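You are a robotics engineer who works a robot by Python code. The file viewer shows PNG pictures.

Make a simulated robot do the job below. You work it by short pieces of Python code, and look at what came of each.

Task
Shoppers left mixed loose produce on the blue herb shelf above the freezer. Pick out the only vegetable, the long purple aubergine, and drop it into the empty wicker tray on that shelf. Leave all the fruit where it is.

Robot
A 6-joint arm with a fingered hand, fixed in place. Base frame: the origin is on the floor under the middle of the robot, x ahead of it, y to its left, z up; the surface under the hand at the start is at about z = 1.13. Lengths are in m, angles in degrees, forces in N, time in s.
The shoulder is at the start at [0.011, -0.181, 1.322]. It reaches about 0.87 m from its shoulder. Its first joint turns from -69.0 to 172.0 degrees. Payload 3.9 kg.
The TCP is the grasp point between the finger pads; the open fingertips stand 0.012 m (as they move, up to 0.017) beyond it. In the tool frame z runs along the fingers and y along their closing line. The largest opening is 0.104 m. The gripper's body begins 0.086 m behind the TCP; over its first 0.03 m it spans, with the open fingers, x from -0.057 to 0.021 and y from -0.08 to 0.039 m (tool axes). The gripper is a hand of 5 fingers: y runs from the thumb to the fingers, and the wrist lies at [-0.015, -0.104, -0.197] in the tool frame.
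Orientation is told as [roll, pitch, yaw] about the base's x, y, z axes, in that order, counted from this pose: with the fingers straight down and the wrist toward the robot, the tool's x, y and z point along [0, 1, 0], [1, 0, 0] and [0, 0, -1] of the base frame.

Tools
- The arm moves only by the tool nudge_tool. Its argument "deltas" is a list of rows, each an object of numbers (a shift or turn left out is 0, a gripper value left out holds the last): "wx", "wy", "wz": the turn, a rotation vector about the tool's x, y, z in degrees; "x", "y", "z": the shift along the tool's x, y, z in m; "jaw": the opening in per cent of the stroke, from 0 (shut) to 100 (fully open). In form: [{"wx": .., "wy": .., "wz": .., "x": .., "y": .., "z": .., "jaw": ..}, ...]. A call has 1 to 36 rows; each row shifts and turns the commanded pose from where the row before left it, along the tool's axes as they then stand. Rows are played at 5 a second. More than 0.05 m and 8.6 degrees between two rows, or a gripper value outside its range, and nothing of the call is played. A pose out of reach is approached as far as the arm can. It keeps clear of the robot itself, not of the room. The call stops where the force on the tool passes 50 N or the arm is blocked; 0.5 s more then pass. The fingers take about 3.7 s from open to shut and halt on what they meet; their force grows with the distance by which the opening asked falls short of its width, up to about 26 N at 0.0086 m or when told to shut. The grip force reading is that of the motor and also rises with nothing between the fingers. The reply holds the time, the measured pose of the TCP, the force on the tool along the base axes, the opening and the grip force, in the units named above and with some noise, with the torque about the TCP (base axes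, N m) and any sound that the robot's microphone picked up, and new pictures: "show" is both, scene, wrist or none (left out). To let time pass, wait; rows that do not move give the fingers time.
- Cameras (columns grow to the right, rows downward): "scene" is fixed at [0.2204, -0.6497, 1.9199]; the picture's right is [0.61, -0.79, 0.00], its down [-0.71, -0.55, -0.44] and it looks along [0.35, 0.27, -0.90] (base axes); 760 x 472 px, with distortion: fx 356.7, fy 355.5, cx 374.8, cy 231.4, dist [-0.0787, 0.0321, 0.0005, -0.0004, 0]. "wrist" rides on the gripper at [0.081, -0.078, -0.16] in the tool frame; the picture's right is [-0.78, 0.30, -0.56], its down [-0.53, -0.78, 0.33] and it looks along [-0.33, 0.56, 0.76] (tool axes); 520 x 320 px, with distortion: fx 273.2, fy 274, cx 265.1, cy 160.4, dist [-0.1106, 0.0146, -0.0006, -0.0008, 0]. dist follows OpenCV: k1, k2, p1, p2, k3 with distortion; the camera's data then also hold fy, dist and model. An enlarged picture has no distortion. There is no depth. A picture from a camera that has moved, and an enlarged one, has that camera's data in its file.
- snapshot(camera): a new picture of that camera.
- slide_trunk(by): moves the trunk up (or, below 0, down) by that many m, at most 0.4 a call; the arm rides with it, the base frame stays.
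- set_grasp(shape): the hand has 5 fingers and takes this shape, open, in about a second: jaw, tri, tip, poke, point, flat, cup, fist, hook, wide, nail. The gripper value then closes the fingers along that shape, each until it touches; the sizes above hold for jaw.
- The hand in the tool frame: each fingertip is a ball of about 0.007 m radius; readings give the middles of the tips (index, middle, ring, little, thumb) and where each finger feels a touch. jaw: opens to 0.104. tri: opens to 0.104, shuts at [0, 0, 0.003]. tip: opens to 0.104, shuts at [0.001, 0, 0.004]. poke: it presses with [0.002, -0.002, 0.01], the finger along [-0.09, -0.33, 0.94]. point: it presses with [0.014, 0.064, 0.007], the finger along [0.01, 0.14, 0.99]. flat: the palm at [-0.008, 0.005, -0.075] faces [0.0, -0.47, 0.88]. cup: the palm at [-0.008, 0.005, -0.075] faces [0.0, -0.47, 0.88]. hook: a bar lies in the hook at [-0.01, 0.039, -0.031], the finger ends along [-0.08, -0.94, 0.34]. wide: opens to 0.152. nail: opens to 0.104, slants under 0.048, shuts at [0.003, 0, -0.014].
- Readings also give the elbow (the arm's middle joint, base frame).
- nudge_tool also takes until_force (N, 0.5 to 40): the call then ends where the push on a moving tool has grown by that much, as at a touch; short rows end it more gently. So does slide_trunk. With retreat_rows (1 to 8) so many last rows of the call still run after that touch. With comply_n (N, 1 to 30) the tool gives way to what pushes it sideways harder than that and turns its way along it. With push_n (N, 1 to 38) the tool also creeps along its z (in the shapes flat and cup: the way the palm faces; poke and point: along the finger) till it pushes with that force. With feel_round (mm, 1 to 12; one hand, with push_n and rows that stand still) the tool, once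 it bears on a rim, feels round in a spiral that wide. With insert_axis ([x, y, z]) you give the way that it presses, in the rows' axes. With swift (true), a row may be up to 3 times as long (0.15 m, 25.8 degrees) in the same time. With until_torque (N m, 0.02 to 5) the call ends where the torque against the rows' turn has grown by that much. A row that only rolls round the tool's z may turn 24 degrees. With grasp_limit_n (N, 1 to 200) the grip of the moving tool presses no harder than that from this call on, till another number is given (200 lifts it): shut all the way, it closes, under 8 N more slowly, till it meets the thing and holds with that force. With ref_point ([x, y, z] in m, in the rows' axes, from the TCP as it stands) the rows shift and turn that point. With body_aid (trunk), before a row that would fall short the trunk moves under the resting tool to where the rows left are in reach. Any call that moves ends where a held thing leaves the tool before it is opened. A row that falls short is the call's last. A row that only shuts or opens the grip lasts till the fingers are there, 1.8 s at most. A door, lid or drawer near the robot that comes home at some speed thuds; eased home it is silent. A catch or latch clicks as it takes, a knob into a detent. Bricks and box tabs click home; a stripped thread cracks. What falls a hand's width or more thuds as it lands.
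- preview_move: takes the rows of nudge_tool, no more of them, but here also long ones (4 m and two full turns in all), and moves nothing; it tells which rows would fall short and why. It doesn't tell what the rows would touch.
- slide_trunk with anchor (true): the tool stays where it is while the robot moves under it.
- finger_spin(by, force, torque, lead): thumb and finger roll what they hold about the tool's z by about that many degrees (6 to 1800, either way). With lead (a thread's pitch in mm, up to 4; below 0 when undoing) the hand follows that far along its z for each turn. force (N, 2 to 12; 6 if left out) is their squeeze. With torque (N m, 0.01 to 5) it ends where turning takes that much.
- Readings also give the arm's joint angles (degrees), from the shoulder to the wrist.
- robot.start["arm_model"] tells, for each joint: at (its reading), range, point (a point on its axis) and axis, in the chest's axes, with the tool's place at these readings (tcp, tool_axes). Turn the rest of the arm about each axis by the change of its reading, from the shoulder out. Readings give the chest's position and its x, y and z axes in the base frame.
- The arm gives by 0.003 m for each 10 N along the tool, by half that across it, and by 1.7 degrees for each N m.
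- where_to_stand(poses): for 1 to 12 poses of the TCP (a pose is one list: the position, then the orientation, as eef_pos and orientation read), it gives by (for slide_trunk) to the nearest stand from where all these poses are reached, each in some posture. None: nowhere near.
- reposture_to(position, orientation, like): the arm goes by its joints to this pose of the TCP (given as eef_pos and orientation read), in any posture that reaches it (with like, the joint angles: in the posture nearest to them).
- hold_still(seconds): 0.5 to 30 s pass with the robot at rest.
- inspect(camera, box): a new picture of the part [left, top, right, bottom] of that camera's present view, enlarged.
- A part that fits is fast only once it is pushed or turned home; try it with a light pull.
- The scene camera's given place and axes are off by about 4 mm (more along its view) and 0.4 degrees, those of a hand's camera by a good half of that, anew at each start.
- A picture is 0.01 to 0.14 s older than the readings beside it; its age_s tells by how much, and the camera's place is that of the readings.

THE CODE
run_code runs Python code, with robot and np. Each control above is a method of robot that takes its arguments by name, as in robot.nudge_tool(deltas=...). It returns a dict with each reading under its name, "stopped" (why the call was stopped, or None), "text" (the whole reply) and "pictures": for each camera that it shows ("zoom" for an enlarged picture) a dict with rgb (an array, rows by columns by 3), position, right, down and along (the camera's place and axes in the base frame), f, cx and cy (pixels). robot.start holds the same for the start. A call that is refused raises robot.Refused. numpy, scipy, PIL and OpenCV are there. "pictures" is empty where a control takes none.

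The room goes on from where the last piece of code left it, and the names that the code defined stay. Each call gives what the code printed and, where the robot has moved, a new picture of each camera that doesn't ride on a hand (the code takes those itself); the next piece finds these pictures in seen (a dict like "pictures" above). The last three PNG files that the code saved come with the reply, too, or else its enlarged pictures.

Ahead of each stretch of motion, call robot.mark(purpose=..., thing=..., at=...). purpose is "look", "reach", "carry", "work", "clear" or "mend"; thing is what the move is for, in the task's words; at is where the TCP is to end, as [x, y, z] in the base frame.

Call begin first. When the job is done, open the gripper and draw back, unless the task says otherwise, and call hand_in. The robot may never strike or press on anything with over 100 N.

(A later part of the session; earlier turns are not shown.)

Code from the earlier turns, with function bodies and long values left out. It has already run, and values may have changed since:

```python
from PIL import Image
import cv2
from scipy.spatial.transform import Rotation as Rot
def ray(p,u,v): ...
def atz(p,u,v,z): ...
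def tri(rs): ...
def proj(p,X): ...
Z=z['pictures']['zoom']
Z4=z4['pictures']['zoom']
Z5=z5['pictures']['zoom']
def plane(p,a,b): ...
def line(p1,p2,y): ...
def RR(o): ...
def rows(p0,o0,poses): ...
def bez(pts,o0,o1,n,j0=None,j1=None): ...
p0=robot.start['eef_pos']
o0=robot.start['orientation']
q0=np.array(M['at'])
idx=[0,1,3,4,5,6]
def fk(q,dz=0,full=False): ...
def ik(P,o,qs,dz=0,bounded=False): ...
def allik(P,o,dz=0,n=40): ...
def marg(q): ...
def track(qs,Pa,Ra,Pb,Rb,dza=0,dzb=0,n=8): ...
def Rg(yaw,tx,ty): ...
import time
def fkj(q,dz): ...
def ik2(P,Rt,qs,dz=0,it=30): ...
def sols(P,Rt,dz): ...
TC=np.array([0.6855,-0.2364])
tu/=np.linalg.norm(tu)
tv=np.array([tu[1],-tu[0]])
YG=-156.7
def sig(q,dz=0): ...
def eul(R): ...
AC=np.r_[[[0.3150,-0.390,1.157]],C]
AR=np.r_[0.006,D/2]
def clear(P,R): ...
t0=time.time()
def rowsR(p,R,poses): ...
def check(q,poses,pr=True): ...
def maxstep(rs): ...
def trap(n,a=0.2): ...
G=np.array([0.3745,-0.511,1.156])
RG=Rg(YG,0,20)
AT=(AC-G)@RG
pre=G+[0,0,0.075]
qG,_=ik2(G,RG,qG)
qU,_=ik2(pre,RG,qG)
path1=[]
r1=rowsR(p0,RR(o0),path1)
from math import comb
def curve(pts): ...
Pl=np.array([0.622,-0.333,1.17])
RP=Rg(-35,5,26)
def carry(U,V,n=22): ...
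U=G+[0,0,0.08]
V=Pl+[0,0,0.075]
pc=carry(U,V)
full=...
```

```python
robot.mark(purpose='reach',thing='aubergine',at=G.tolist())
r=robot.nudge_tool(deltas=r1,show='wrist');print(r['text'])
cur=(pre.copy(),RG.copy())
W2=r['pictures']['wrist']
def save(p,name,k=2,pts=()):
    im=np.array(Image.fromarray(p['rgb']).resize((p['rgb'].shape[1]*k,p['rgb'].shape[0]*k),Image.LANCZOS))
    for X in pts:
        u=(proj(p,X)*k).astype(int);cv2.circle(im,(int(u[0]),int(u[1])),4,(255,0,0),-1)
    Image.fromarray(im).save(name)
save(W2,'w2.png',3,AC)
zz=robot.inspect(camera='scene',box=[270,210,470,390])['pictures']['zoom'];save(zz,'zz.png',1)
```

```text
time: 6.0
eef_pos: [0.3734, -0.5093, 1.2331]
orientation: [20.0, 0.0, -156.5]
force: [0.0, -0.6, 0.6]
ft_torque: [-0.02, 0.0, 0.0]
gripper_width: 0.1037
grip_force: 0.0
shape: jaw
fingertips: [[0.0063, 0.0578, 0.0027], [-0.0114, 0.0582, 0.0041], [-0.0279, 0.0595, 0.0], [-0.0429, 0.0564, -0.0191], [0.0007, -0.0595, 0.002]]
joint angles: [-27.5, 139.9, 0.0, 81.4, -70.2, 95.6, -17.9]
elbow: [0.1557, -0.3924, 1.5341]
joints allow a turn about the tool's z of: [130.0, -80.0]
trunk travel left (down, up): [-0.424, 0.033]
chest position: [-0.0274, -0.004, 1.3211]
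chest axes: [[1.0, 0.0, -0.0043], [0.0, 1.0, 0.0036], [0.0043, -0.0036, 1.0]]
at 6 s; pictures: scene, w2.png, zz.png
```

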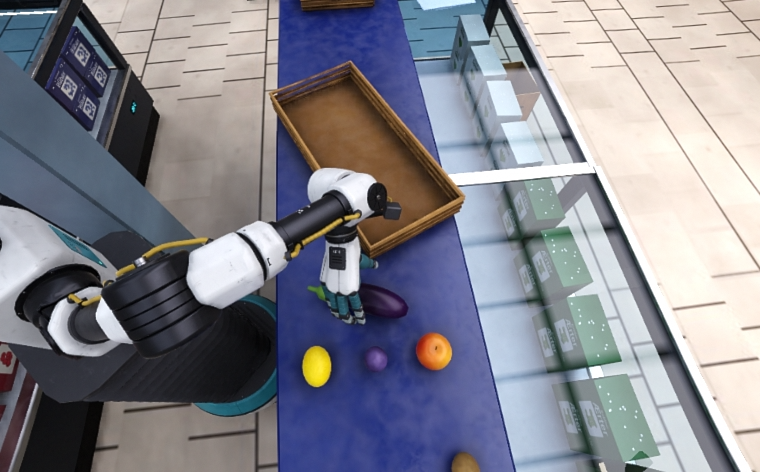

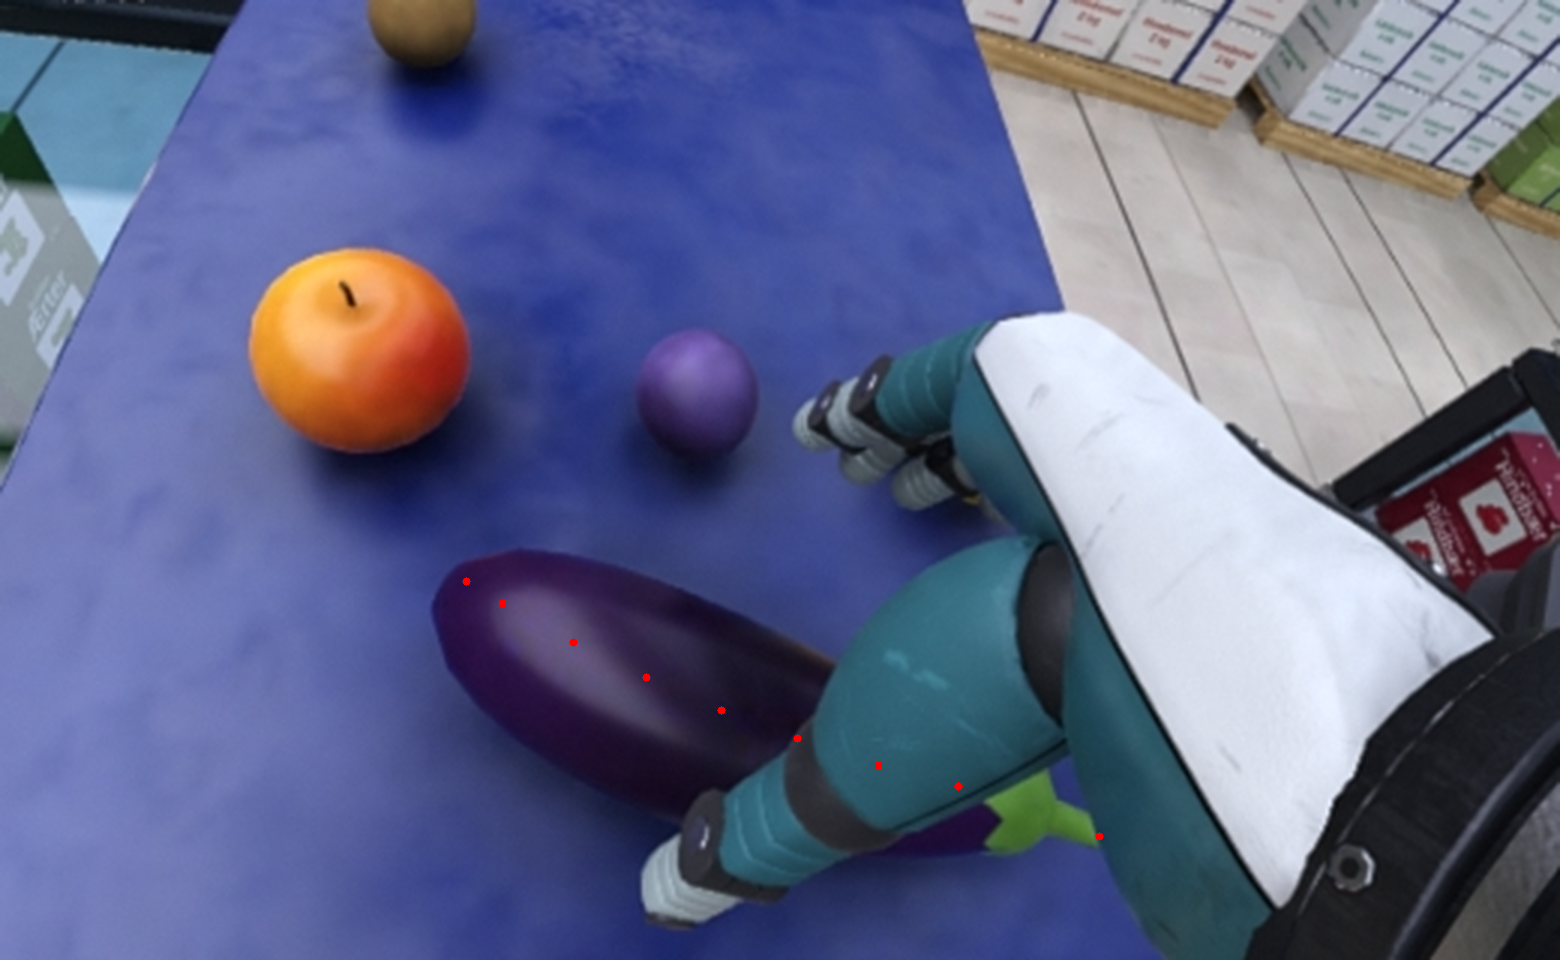

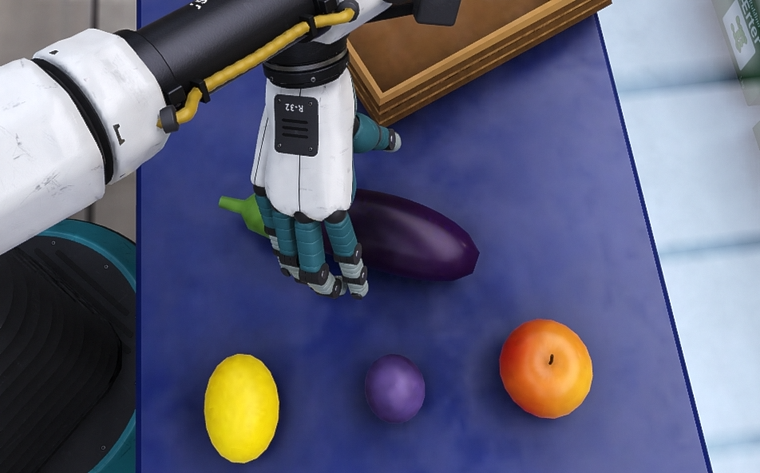

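```python
X,e=tri([ray(Z,382,340),ray(W2,698/3,394/3)]);print('plum',X,e,'r',35.5/Z['f']*((X-Z['position'])@Z['along']))
X,e=tri([ray(Z,563,316),ray(W2,360/3,350/3)]);print('apple',X,e,'r',55/Z['f']*((X-Z['position'])@Z['along']))
print('apple stem',tri([ray(Z,570,300),ray(W2,342/3,284/3)]))
print('notch',tri([ray(Z5,362/2,295/2),ray(W2,1002/3,821/3)]),tri([ray(Z4,514/3,748/3),ray(W2,1002/3,821/3)]))
print('pt',tri([ray(Z5,389/2,270/2),ray(W2,984/3,846/3)]),tri([ray(Z4,505/3,699/3),ray(W2,984/3,846/3)]))
for zq in (1.155,1.16,1.165):
    a=ray(W2,700/3,598/3)[1];b=ray(W2,605/3,790/3)[1];d=a+b;o=W2['position'];print('mid',o+d*(zq-o[2])/d[2])
e1=plane(Z,(75,10),(75,465));e2=plane(W2,(963/3,3/3),(1063/3,303/3));print('near edge',line(e1,e2,-0.6))
e1=plane(Z,(649,0),(758,440));e2=plane(W2,(243/3,3/3),(2/3,490/3));print('far edge',line(e1,e2,-0.75))
```

```text
plum [ 0.2865 -0.6034  1.1487] [np.float64(0.001867723716180477), np.float64(0.001867723716180293)] r 0.023637635657757665
apple [ 0.3735 -0.6904  1.1564] [np.float64(0.0035322558116466043), np.float64(0.003532255811646679)] r 0.036614007257164155
apple stem (array([ 0.376 , -0.6861,  1.1961]), [np.float64(0.0028414641694716257), np.float64(0.002841464169471505)])
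notch (array([ 0.3408, -0.4245,  1.1684]), [np.float64(0.00035529237582789105), np.float64(0.000355292375827892)]) (array([ 0.3445, -0.4241,  1.1717]), [np.float64(0.0024283469619837267), np.float64(0.002428346961983808)])
pt (array([ 0.3483, -0.4232,  1.1621]), [np.float64(0.0005843471962743871), np.float64(0.0005843471962744178)]) (array([ 0.3522, -0.4231,  1.1667]), [np.float64(0.002096070084674012), np.float64(0.002096070084674011)])
mid [ 0.3844 -0.5308  1.155 ]
mid [ 0.3858 -0.5302  1.16  ]
mid [ 0.3872 -0.5295  1.165 ]
near edge [-0.0123 -0.6     1.1171]
far edge [ 0.4664 -0.75    1.1478]
at 6 s; pictures: none, as the robot has not moved
```

```python
def go(poses,**kw):
    global cur
    rs=rowsR(cur[0],cur[1],poses);r=robot.nudge_tool(deltas=rs,**kw);print(r['text'])
    cur=(np.array(poses[-1][0],float),poses[-1][1]) if not r['stopped'] else (np.array(r['eef_pos']),RR(r['orientation']))
    return r
G=np.array([0.3755,-0.5125,1.153])
r=go([(pre+(G-pre)*s,RG,100-14*s) for s in trap(7,0.35)],show='wrist')
save(r['pictures']['wrist'],'w3.png',2)
if not r['stopped'] and np.linalg.norm(r['force'])<4:
    r=go([(G,RG,0)]*2,grasp_limit_n=14,show='wrist')
    save(r['pictures']['wrist'],'w4.png',2)
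zz=robot.inspect(camera='scene',box=[270,210,470,390])['pictures']['zoom'];save(zz,'zz.png',1)
```

```text
time: 7.8
eef_pos: [0.376, -0.5121, 1.1545]
orientation: [20.0, 0.0, -156.5]
force: [0.0, 0.2, -0.1]
ft_torque: [-0.03, -0.01, 0.02]
gripper_width: 0.0923
grip_force: 0.1
shape: jaw
fingertips: [[0.0052, 0.0453, 0.0061], [-0.0105, 0.0524, 0.004], [-0.0271, 0.0526, -0.0012], [-0.0426, 0.0525, -0.0162], [-0.0001, -0.0513, 0.0031]]
joint angles: [-36.5, 138.5, 0.0, 83.2, -70.7, 87.0, -11.7]
elbow: [0.1831, -0.4002, 1.5044]
joints allow a turn about the tool's z of: [120.0, -80.0]
trunk travel left (down, up): [-0.424, 0.033]
chest position: [-0.0271, -0.0041, 1.3211]
chest axes: [[1.0, 0.0, -0.0045], [0.0, 1.0, 0.0037], [0.0045, -0.0037, 1.0]]
time: 10.5
eef_pos: [0.3756, -0.512, 1.1547]
orientation: [20.0, 0.0, -156.5]
force: [0.1, -0.5, 0.2]
mean force: [-0.04, 0.0, -0.13]
ft_torque: [0.0, 0.04, -0.06]
gripper_width: 0.0519
grip_force: 13.9
shape: jaw
fingertips: [[0.0046, 0.0375, 0.0051], [-0.011, 0.0282, 0.0051], [-0.0272, 0.03, -0.0002], [-0.0437, 0.0329, -0.0125], [0.0002, -0.0329, 0.003]]
touch: [-, [-0.0103, 0.0243, 0.0031], -, -, [0.0017, -0.0287, -0.0009]]
joint angles: [-36.5, 138.5, 0.0, 83.3, -70.7, 87.0, -11.7]
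elbow: [0.1831, -0.4002, 1.5044]
joints allow a turn about the tool's z of: [120.0, -80.0]
trunk travel left (down, up): [-0.424, 0.033]
chest position: [-0.0273, -0.0042, 1.3211]
chest axes: [[1.0, 0.0, -0.0044], [0.0001, 1.0, 0.0038], [0.0044, -0.0038, 1.0]]
at 11 s; pictures: scene, w3.png, w4.png, zz.png
```

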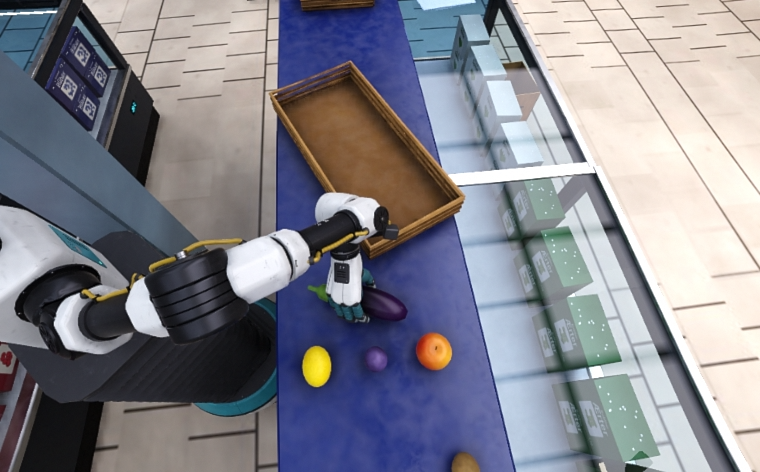

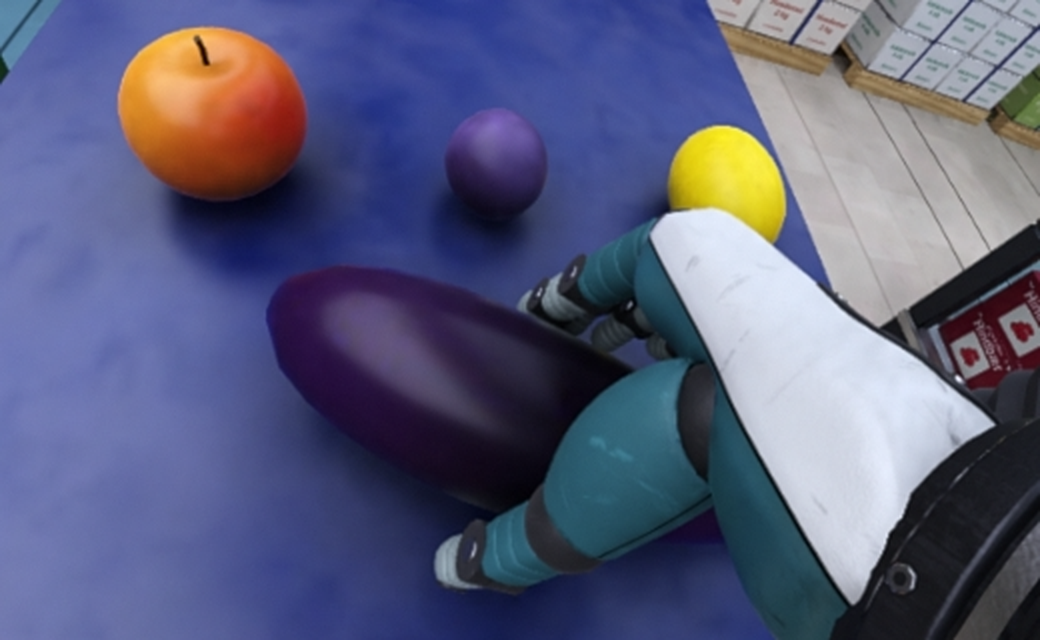

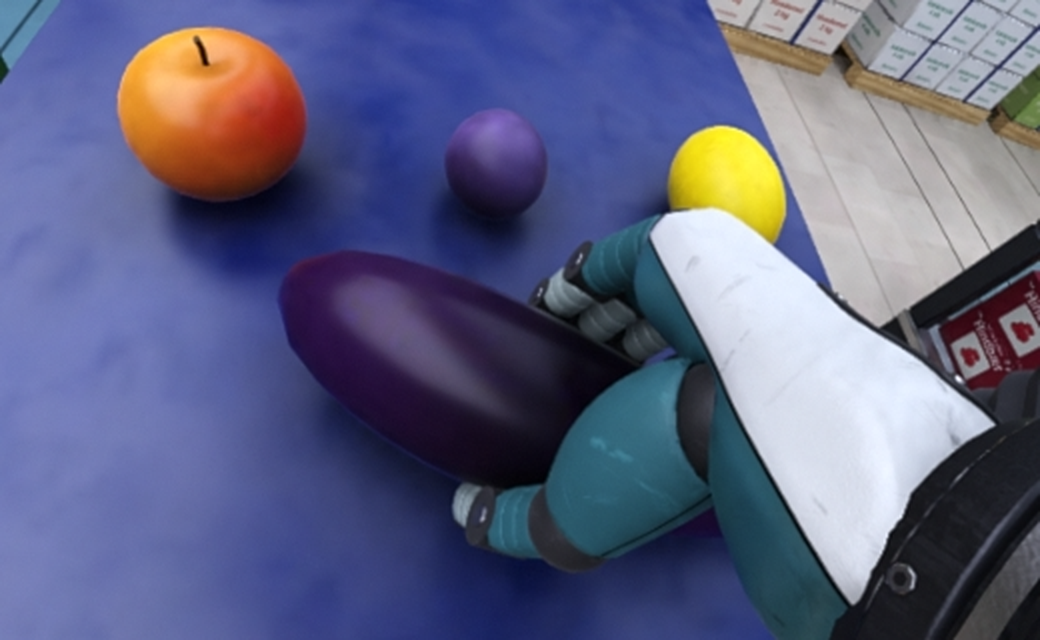

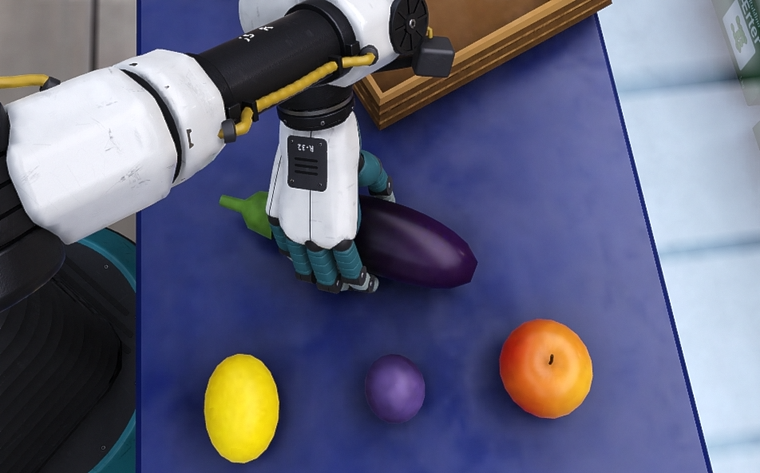

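```python
robot.mark(purpose='carry',thing='aubergine',at=Pl.tolist())
U=G+[0,0,0.083]
r=go([(G+(U-G)*s,RG) for s in trap(7,0.4)],show='wrist')
W5=r['pictures']['wrist'];save(W5,'w5.png',2)
zz=robot.inspect(camera='scene',box=[270,210,470,390])['pictures']['zoom'];save(zz,'zz.png',2)
```

```text
time: 12.5
eef_pos: [0.3762, -0.5106, 1.2375]
orientation: [20.0, 0.0, -156.5]
force: [0.0, 1.7, -1.7]
ft_torque: [-0.05, -0.01, -0.02]
gripper_width: 0.0262
grip_force: 14.0
shape: jaw
fingertips: [[0.0054, 0.0302, 0.004], [-0.0111, 0.0063, 0.0021], [-0.0263, 0.0194, -0.0003], [-0.0432, 0.021, -0.0125], [-0.0002, -0.0115, -0.0001]]
touch: [[0.0084, 0.0259, 0.004], -, -, -, [0.0043, -0.0064, -0.0015]]
joint angles: [-27.6, 140.4, 0.0, 80.5, -69.8, 95.9, -18.7]
elbow: [0.1571, -0.3888, 1.5363]
joints allow a turn about the tool's z of: [130.0, -90.0]
trunk travel left (down, up): [-0.424, 0.033]
chest position: [-0.0274, -0.0038, 1.3211]
chest axes: [[1.0, 0.0, -0.0043], [0.0, 1.0, 0.0035], [0.0043, -0.0035, 1.0]]
at 12 s; pictures: scene, w5.png, zz.png
```

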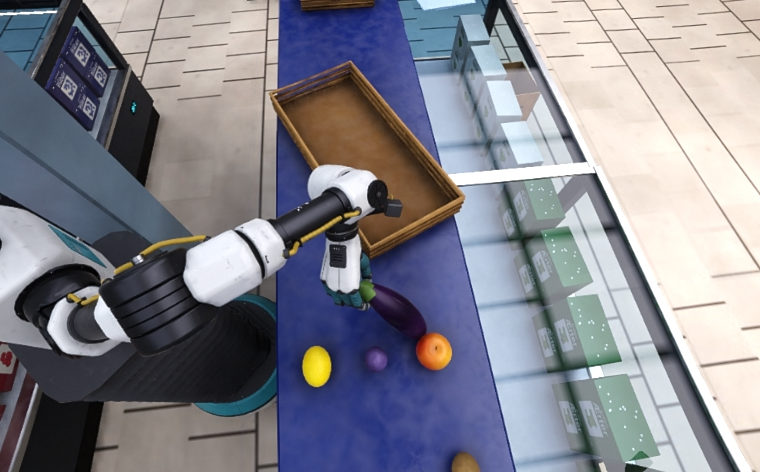

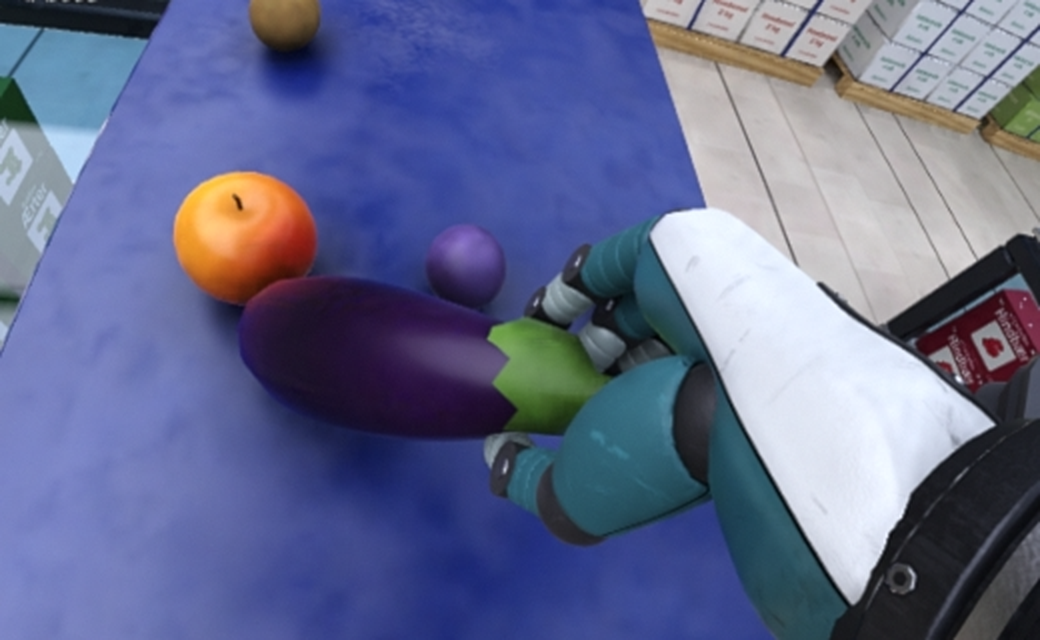

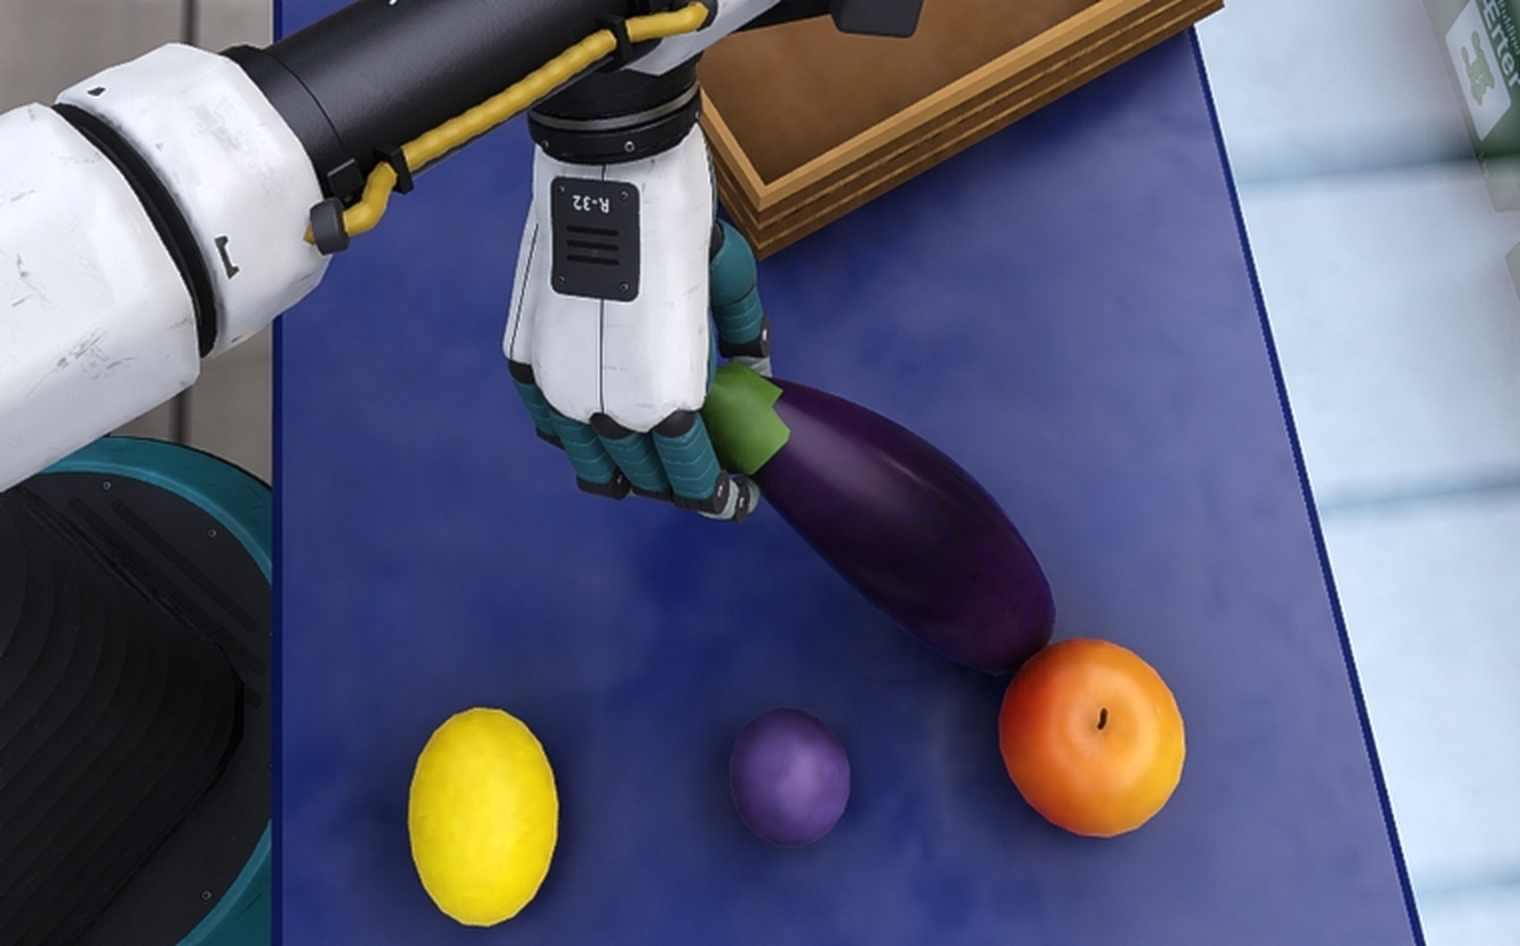

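```python
a=robot.snapshot(camera='wrist');print(a['text']);W6=a['pictures']['wrist'];save(W6,'w6.png',3)
Z7=robot.inspect(camera='scene',box=[320,265,470,385])['pictures']['zoom'];save(Z7,'z7.png',2)
Z8=robot.inspect(camera='wrist',box=[70,70,340,270])['pictures']['zoom'];save(Z8,'z8.png',3)
```

```text
taken
at 12 s; pictures: w6.png, z7.png, z8.png
```

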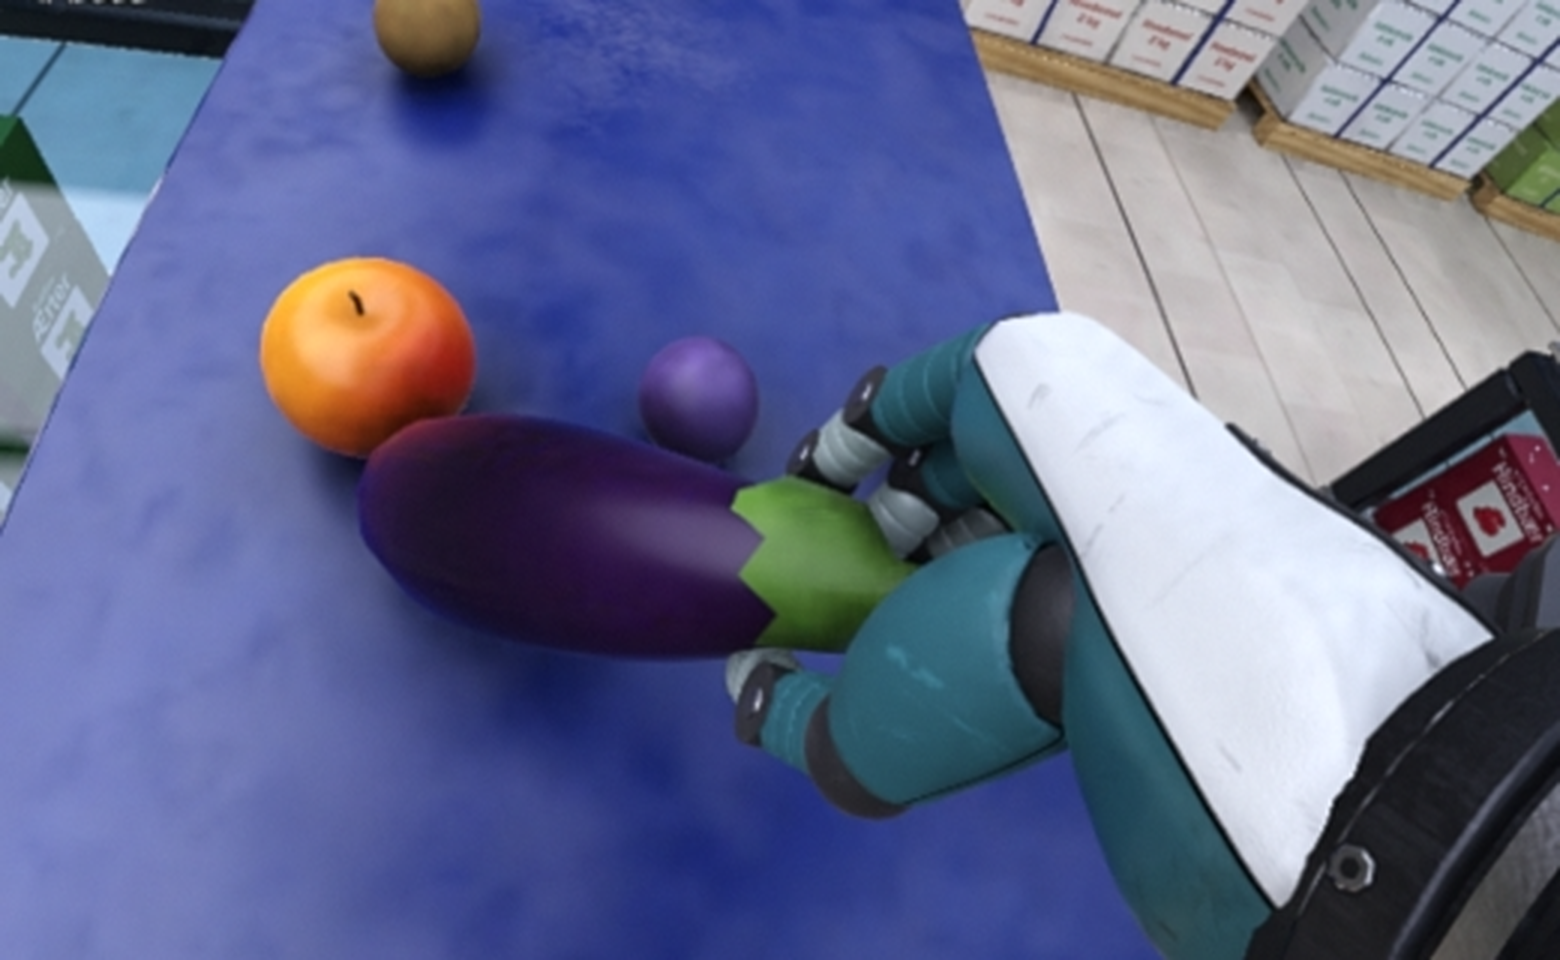

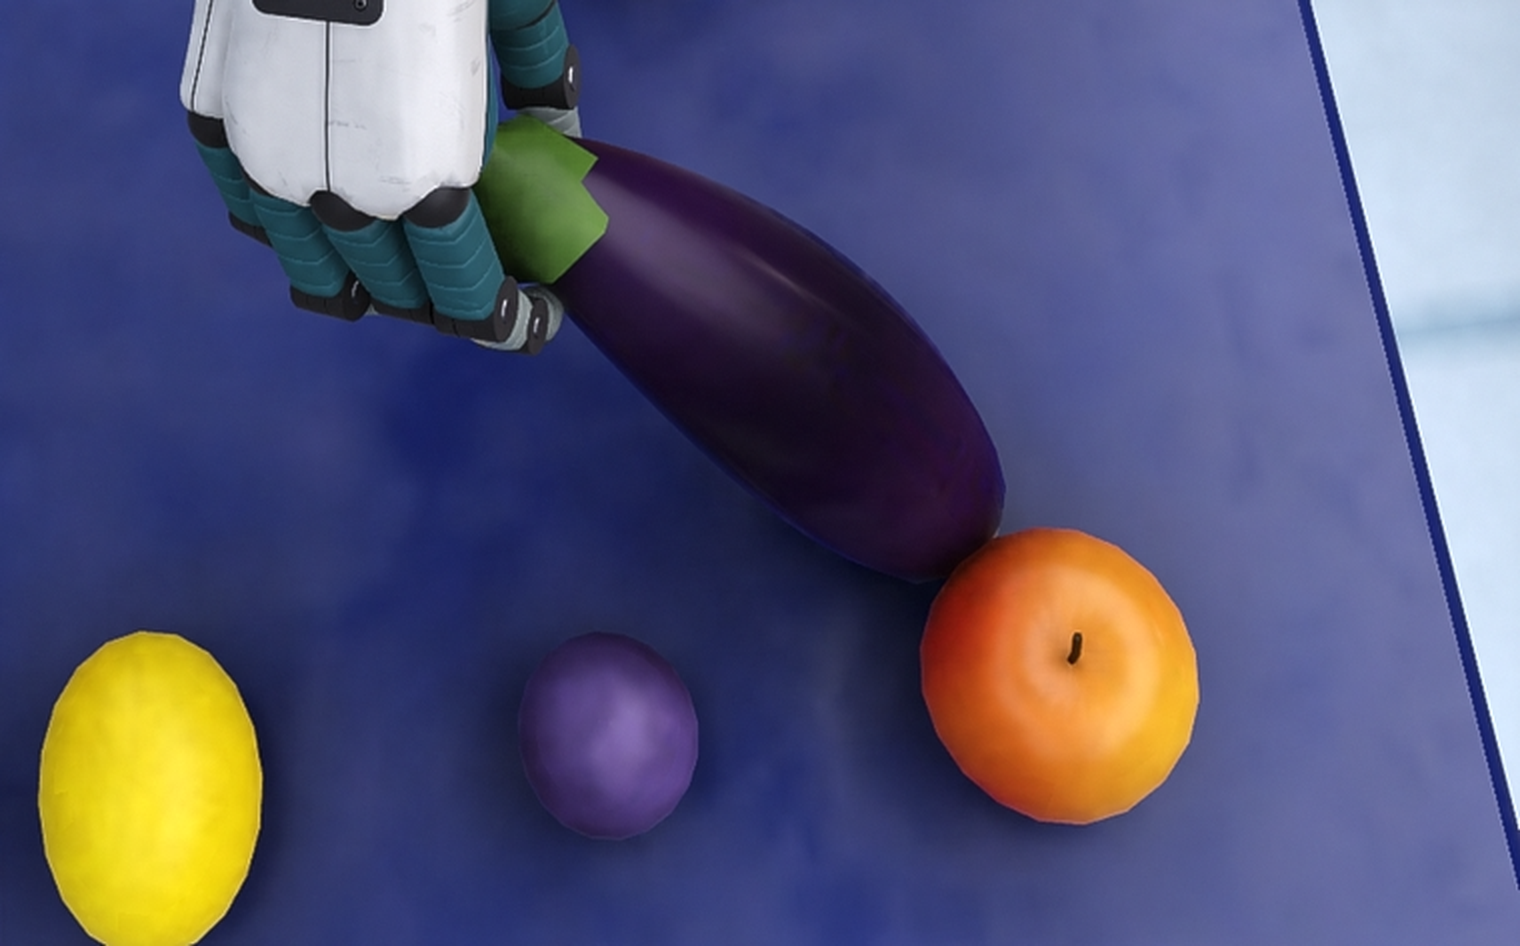

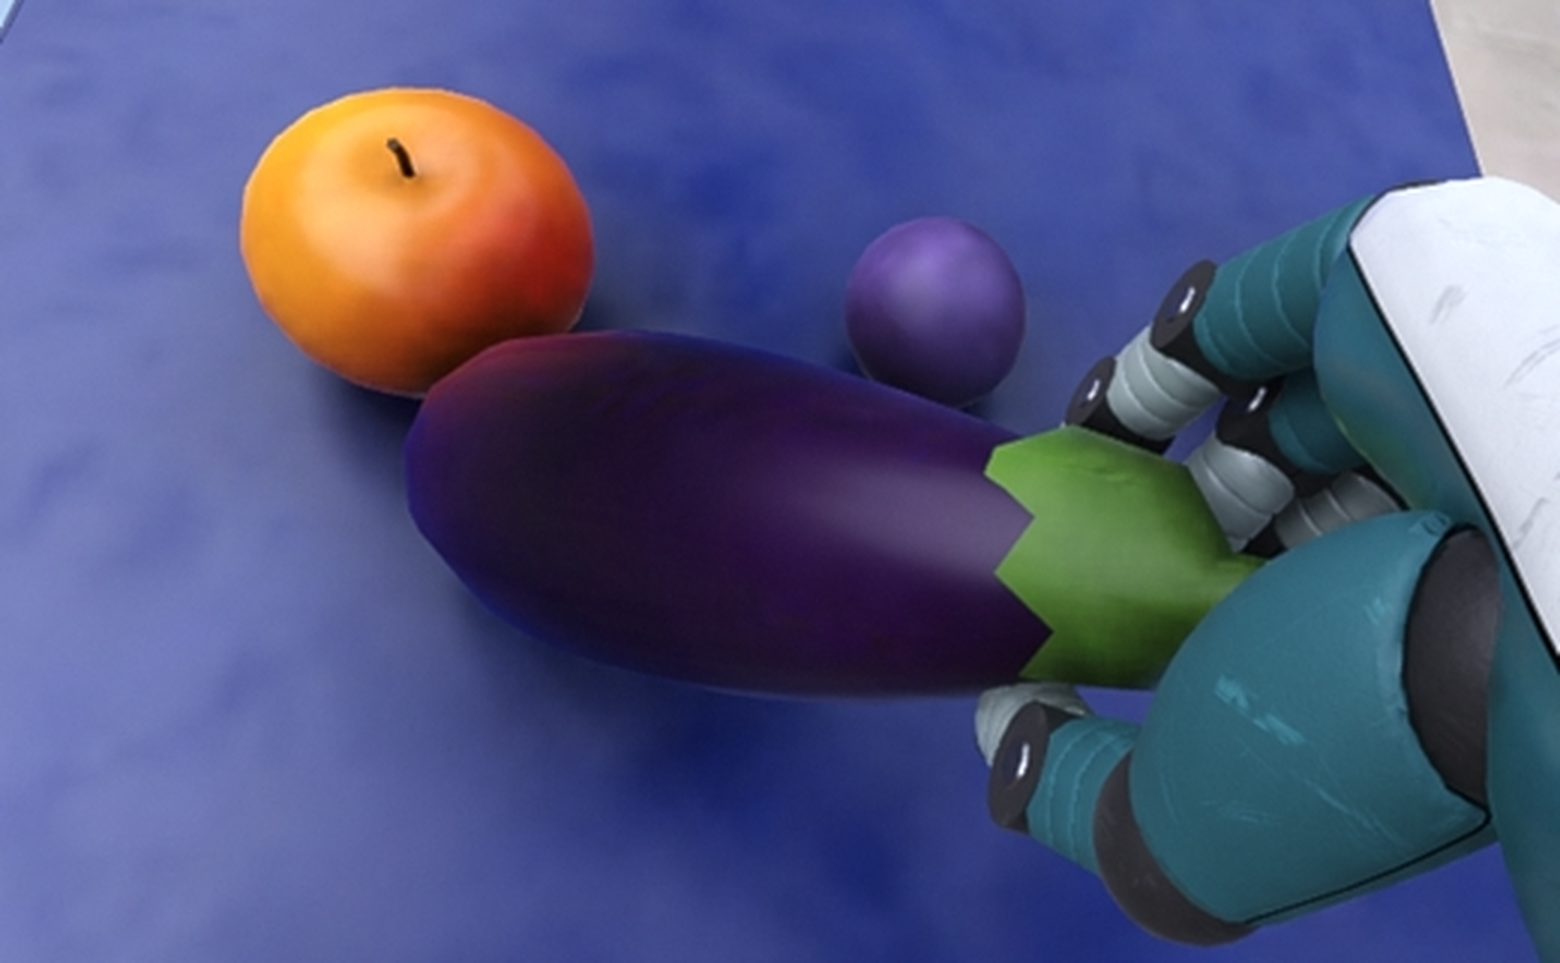

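```python
W3=dict(W2);W3['position']=W2['position']+np.array([0.376,-0.5121,1.1545])-np.array([0.3734,-0.5093,1.2331])
print('plum',tri([ray(W2,698/3,394/3),ray(W3,497/2,163/2)]),tri([ray(Z,382,340),ray(W3,497/2,163/2)]))
print('apple stem',tri([ray(W2,342/3,284/3),ray(W3,197/2,37/2)]),tri([ray(Z,570,300),ray(W3,197/2,37/2)]))
N1=np.array([0.366,-0.430,1.192])
robot.mark(purpose='mend',thing='aubergine',at=[0.365,-0.424,1.162])
c=curve([U,[0.371,-0.465,1.232],N1])
r=go([(c(s),Rg(YG,0,20+8*s)) for s in trap(11,0.3)],show='wrist')
W5=r['pictures']['wrist'];save(W5,'w5.png',2)
zz=robot.inspect(camera='scene',box=[270,210,470,390])['pictures']['zoom'];save(zz,'zz.png',2)
```

```text
plum (array([ 0.2929, -0.6027,  1.1563]), [np.float64(0.0009748368827943981), np.float64(0.0009748368827942852)]) (array([ 0.2868, -0.6044,  1.1509]), [np.float64(0.002805939693300208), np.float64(0.0028059396933001685)])
apple stem (array([ 0.3813, -0.6816,  1.2037]), [np.float64(0.0005650762273321006), np.float64(0.0005650762273320774)]) (array([ 0.3762, -0.6862,  1.1987]), [np.float64(0.0036179091693985034), np.float64(0.0036179091693984847)])
time: 13.8
eef_pos: [0.3724, -0.4807, 1.23]
orientation: [22.6, -0.1, -156.6]
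force: [0.9, 1.4, -0.2]
ft_torque: [-0.03, 0.01, 0.0]
gripper_width: 0.0002
grip_force: 0.0
shape: jaw
fingertips: [[0.0063, 0.0159, 0.0043], [-0.0106, 0.0039, 0.004], [-0.0269, 0.0042, 0.0012], [-0.0432, 0.0059, -0.0121], [0.0005, -0.0055, 0.0027]]
touch: [[0.0077, 0.0093, 0.0052], -, -, -, [0.0019, -0.004, -0.0039]]
joint angles: [-27.1, 143.5, 0.0, 87.0, -68.1, 93.7, -11.3]
elbow: [0.1584, -0.376, 1.5467]
joints allow a turn about the tool's z of: [130.0, -90.0]
trunk travel left (down, up): [-0.424, 0.033]
chest position: [-0.0277, -0.0043, 1.3208]
chest axes: [[1.0, 0.0, -0.0046], [0.0, 1.0, 0.003], [0.0046, -0.003, 1.0]]
stopped in row 5: the held thing left the tool; the commanded pose is now the measured one
at 14 s; pictures: scene, w5.png, zz.png
```

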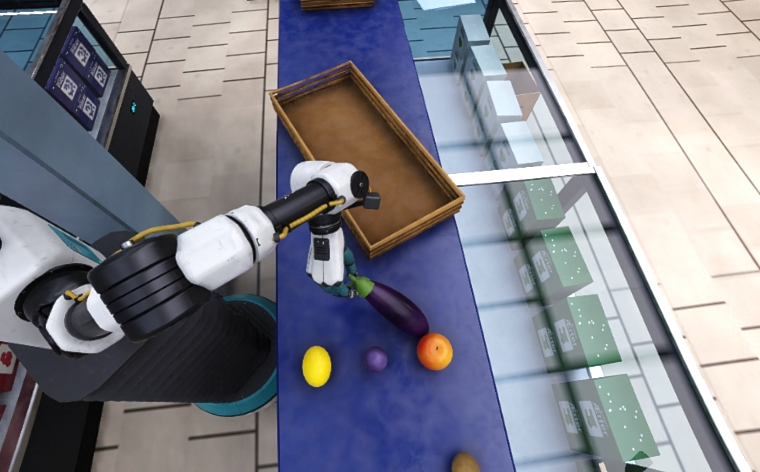

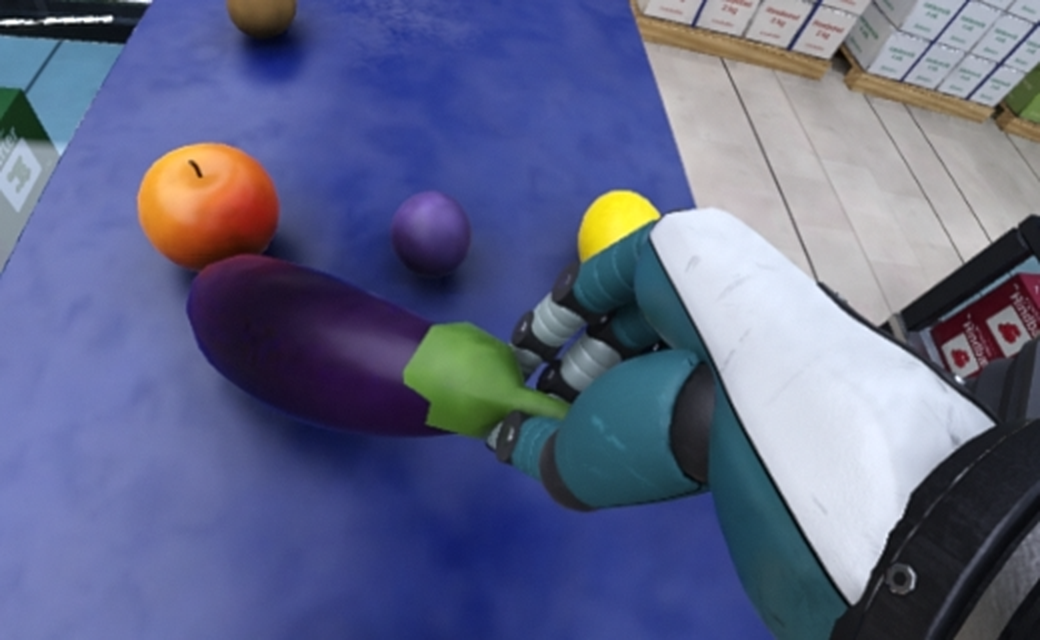

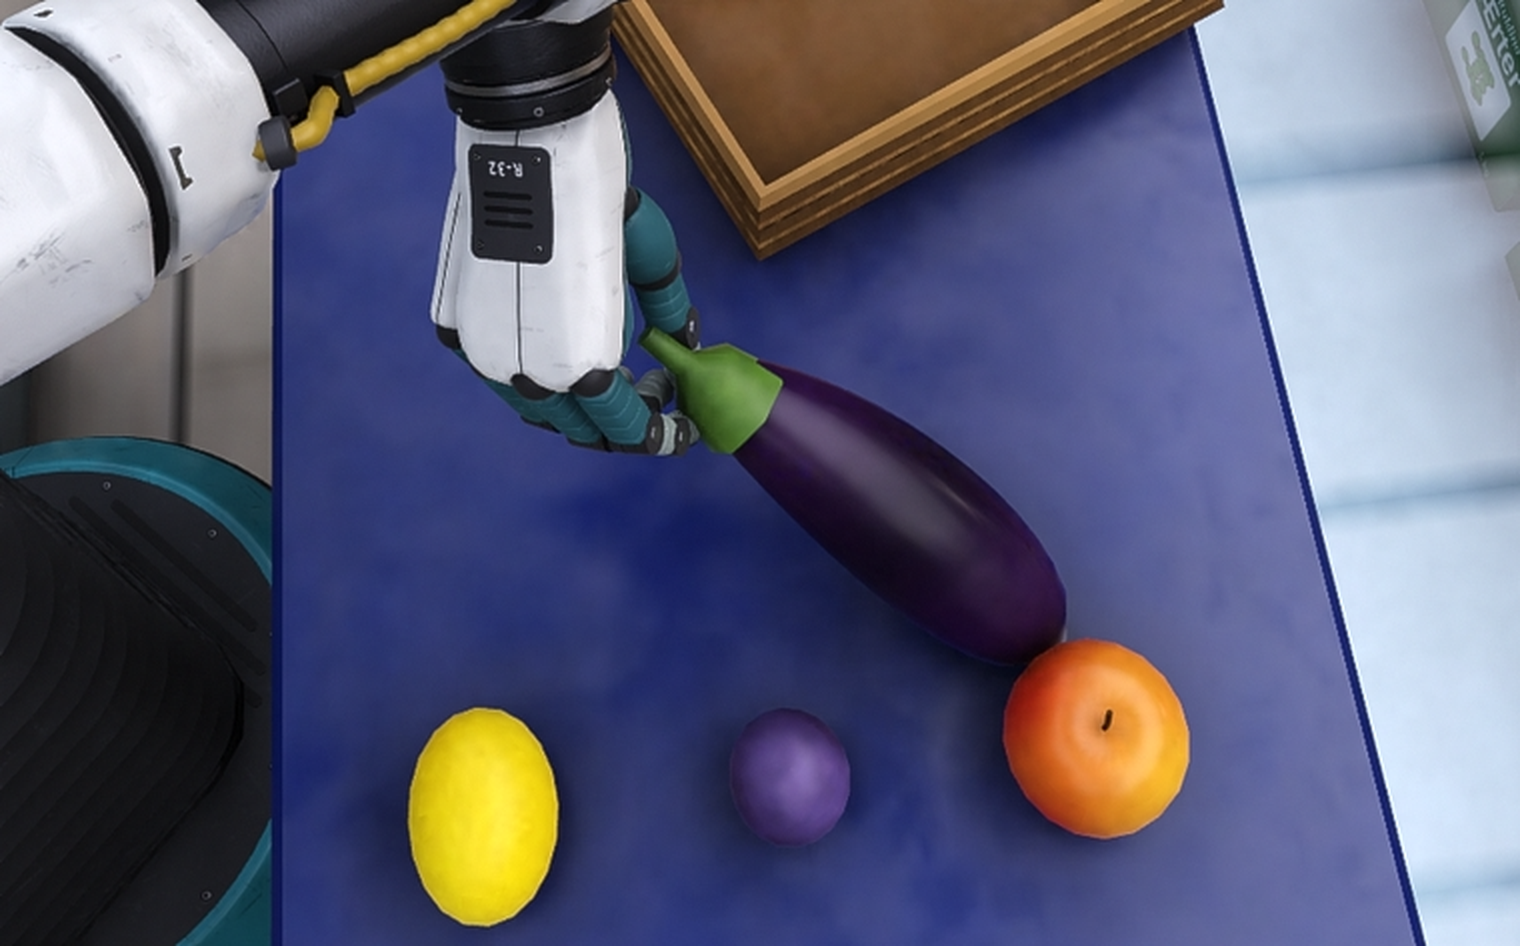

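```python
a=robot.snapshot(camera='wrist')['pictures']['wrist']
dif=np.abs(a['rgb'].astype(int)-W5['rgb'].astype(int))[150:230,190:290].mean();print('change',dif)
if dif<14:
    P=cur[0].copy();N2=np.array([0.3695,-0.4555,1.153])
    robot.mark(purpose='mend',thing='aubergine',at=N2.tolist())
    c=curve([P,[0.370,-0.4615,1.195],N2])
    r=go([(c(s),Rg(YG,0,22.6-8.6*s)) for s in trap(11,0.3)],show='wrist')
    a=r['pictures']['wrist']
save(a,'w5.png',2)
zz=robot.inspect(camera='scene',box=[270,210,470,390])['pictures']['zoom'];save(zz,'zz.png',2)
```

```text
change 5.717375
time: 16.5
eef_pos: [0.3686, -0.4556, 1.1544]
orientation: [14.1, -0.1, -156.8]
force: [0.1, -0.2, -0.4]
ft_torque: [0.0, -0.01, -0.01]
gripper_width: 0.0001
grip_force: 3.2
shape: jaw
fingertips: [[0.0058, 0.012, 0.0042], [-0.0103, 0.0018, 0.0041], [-0.0268, 0.0043, 0.0004], [-0.0432, 0.0059, -0.0121], [0.0017, -0.0002, -0.0001]]
joint angles: [-35.8, 142.4, 0.0, 87.9, -62.4, 87.1, -11.3]
elbow: [0.1878, -0.3845, 1.5159]
joints allow a turn about the tool's z of: [120.0, -90.0]
trunk travel left (down, up): [-0.424, 0.033]
chest position: [-0.0286, -0.0048, 1.3222]
chest axes: [[1.0, 0.0, -0.0044], [0.0, 1.0, 0.0034], [0.0044, -0.0034, 1.0]]
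at 17 s; pictures: scene, w5.png, zz.png
```

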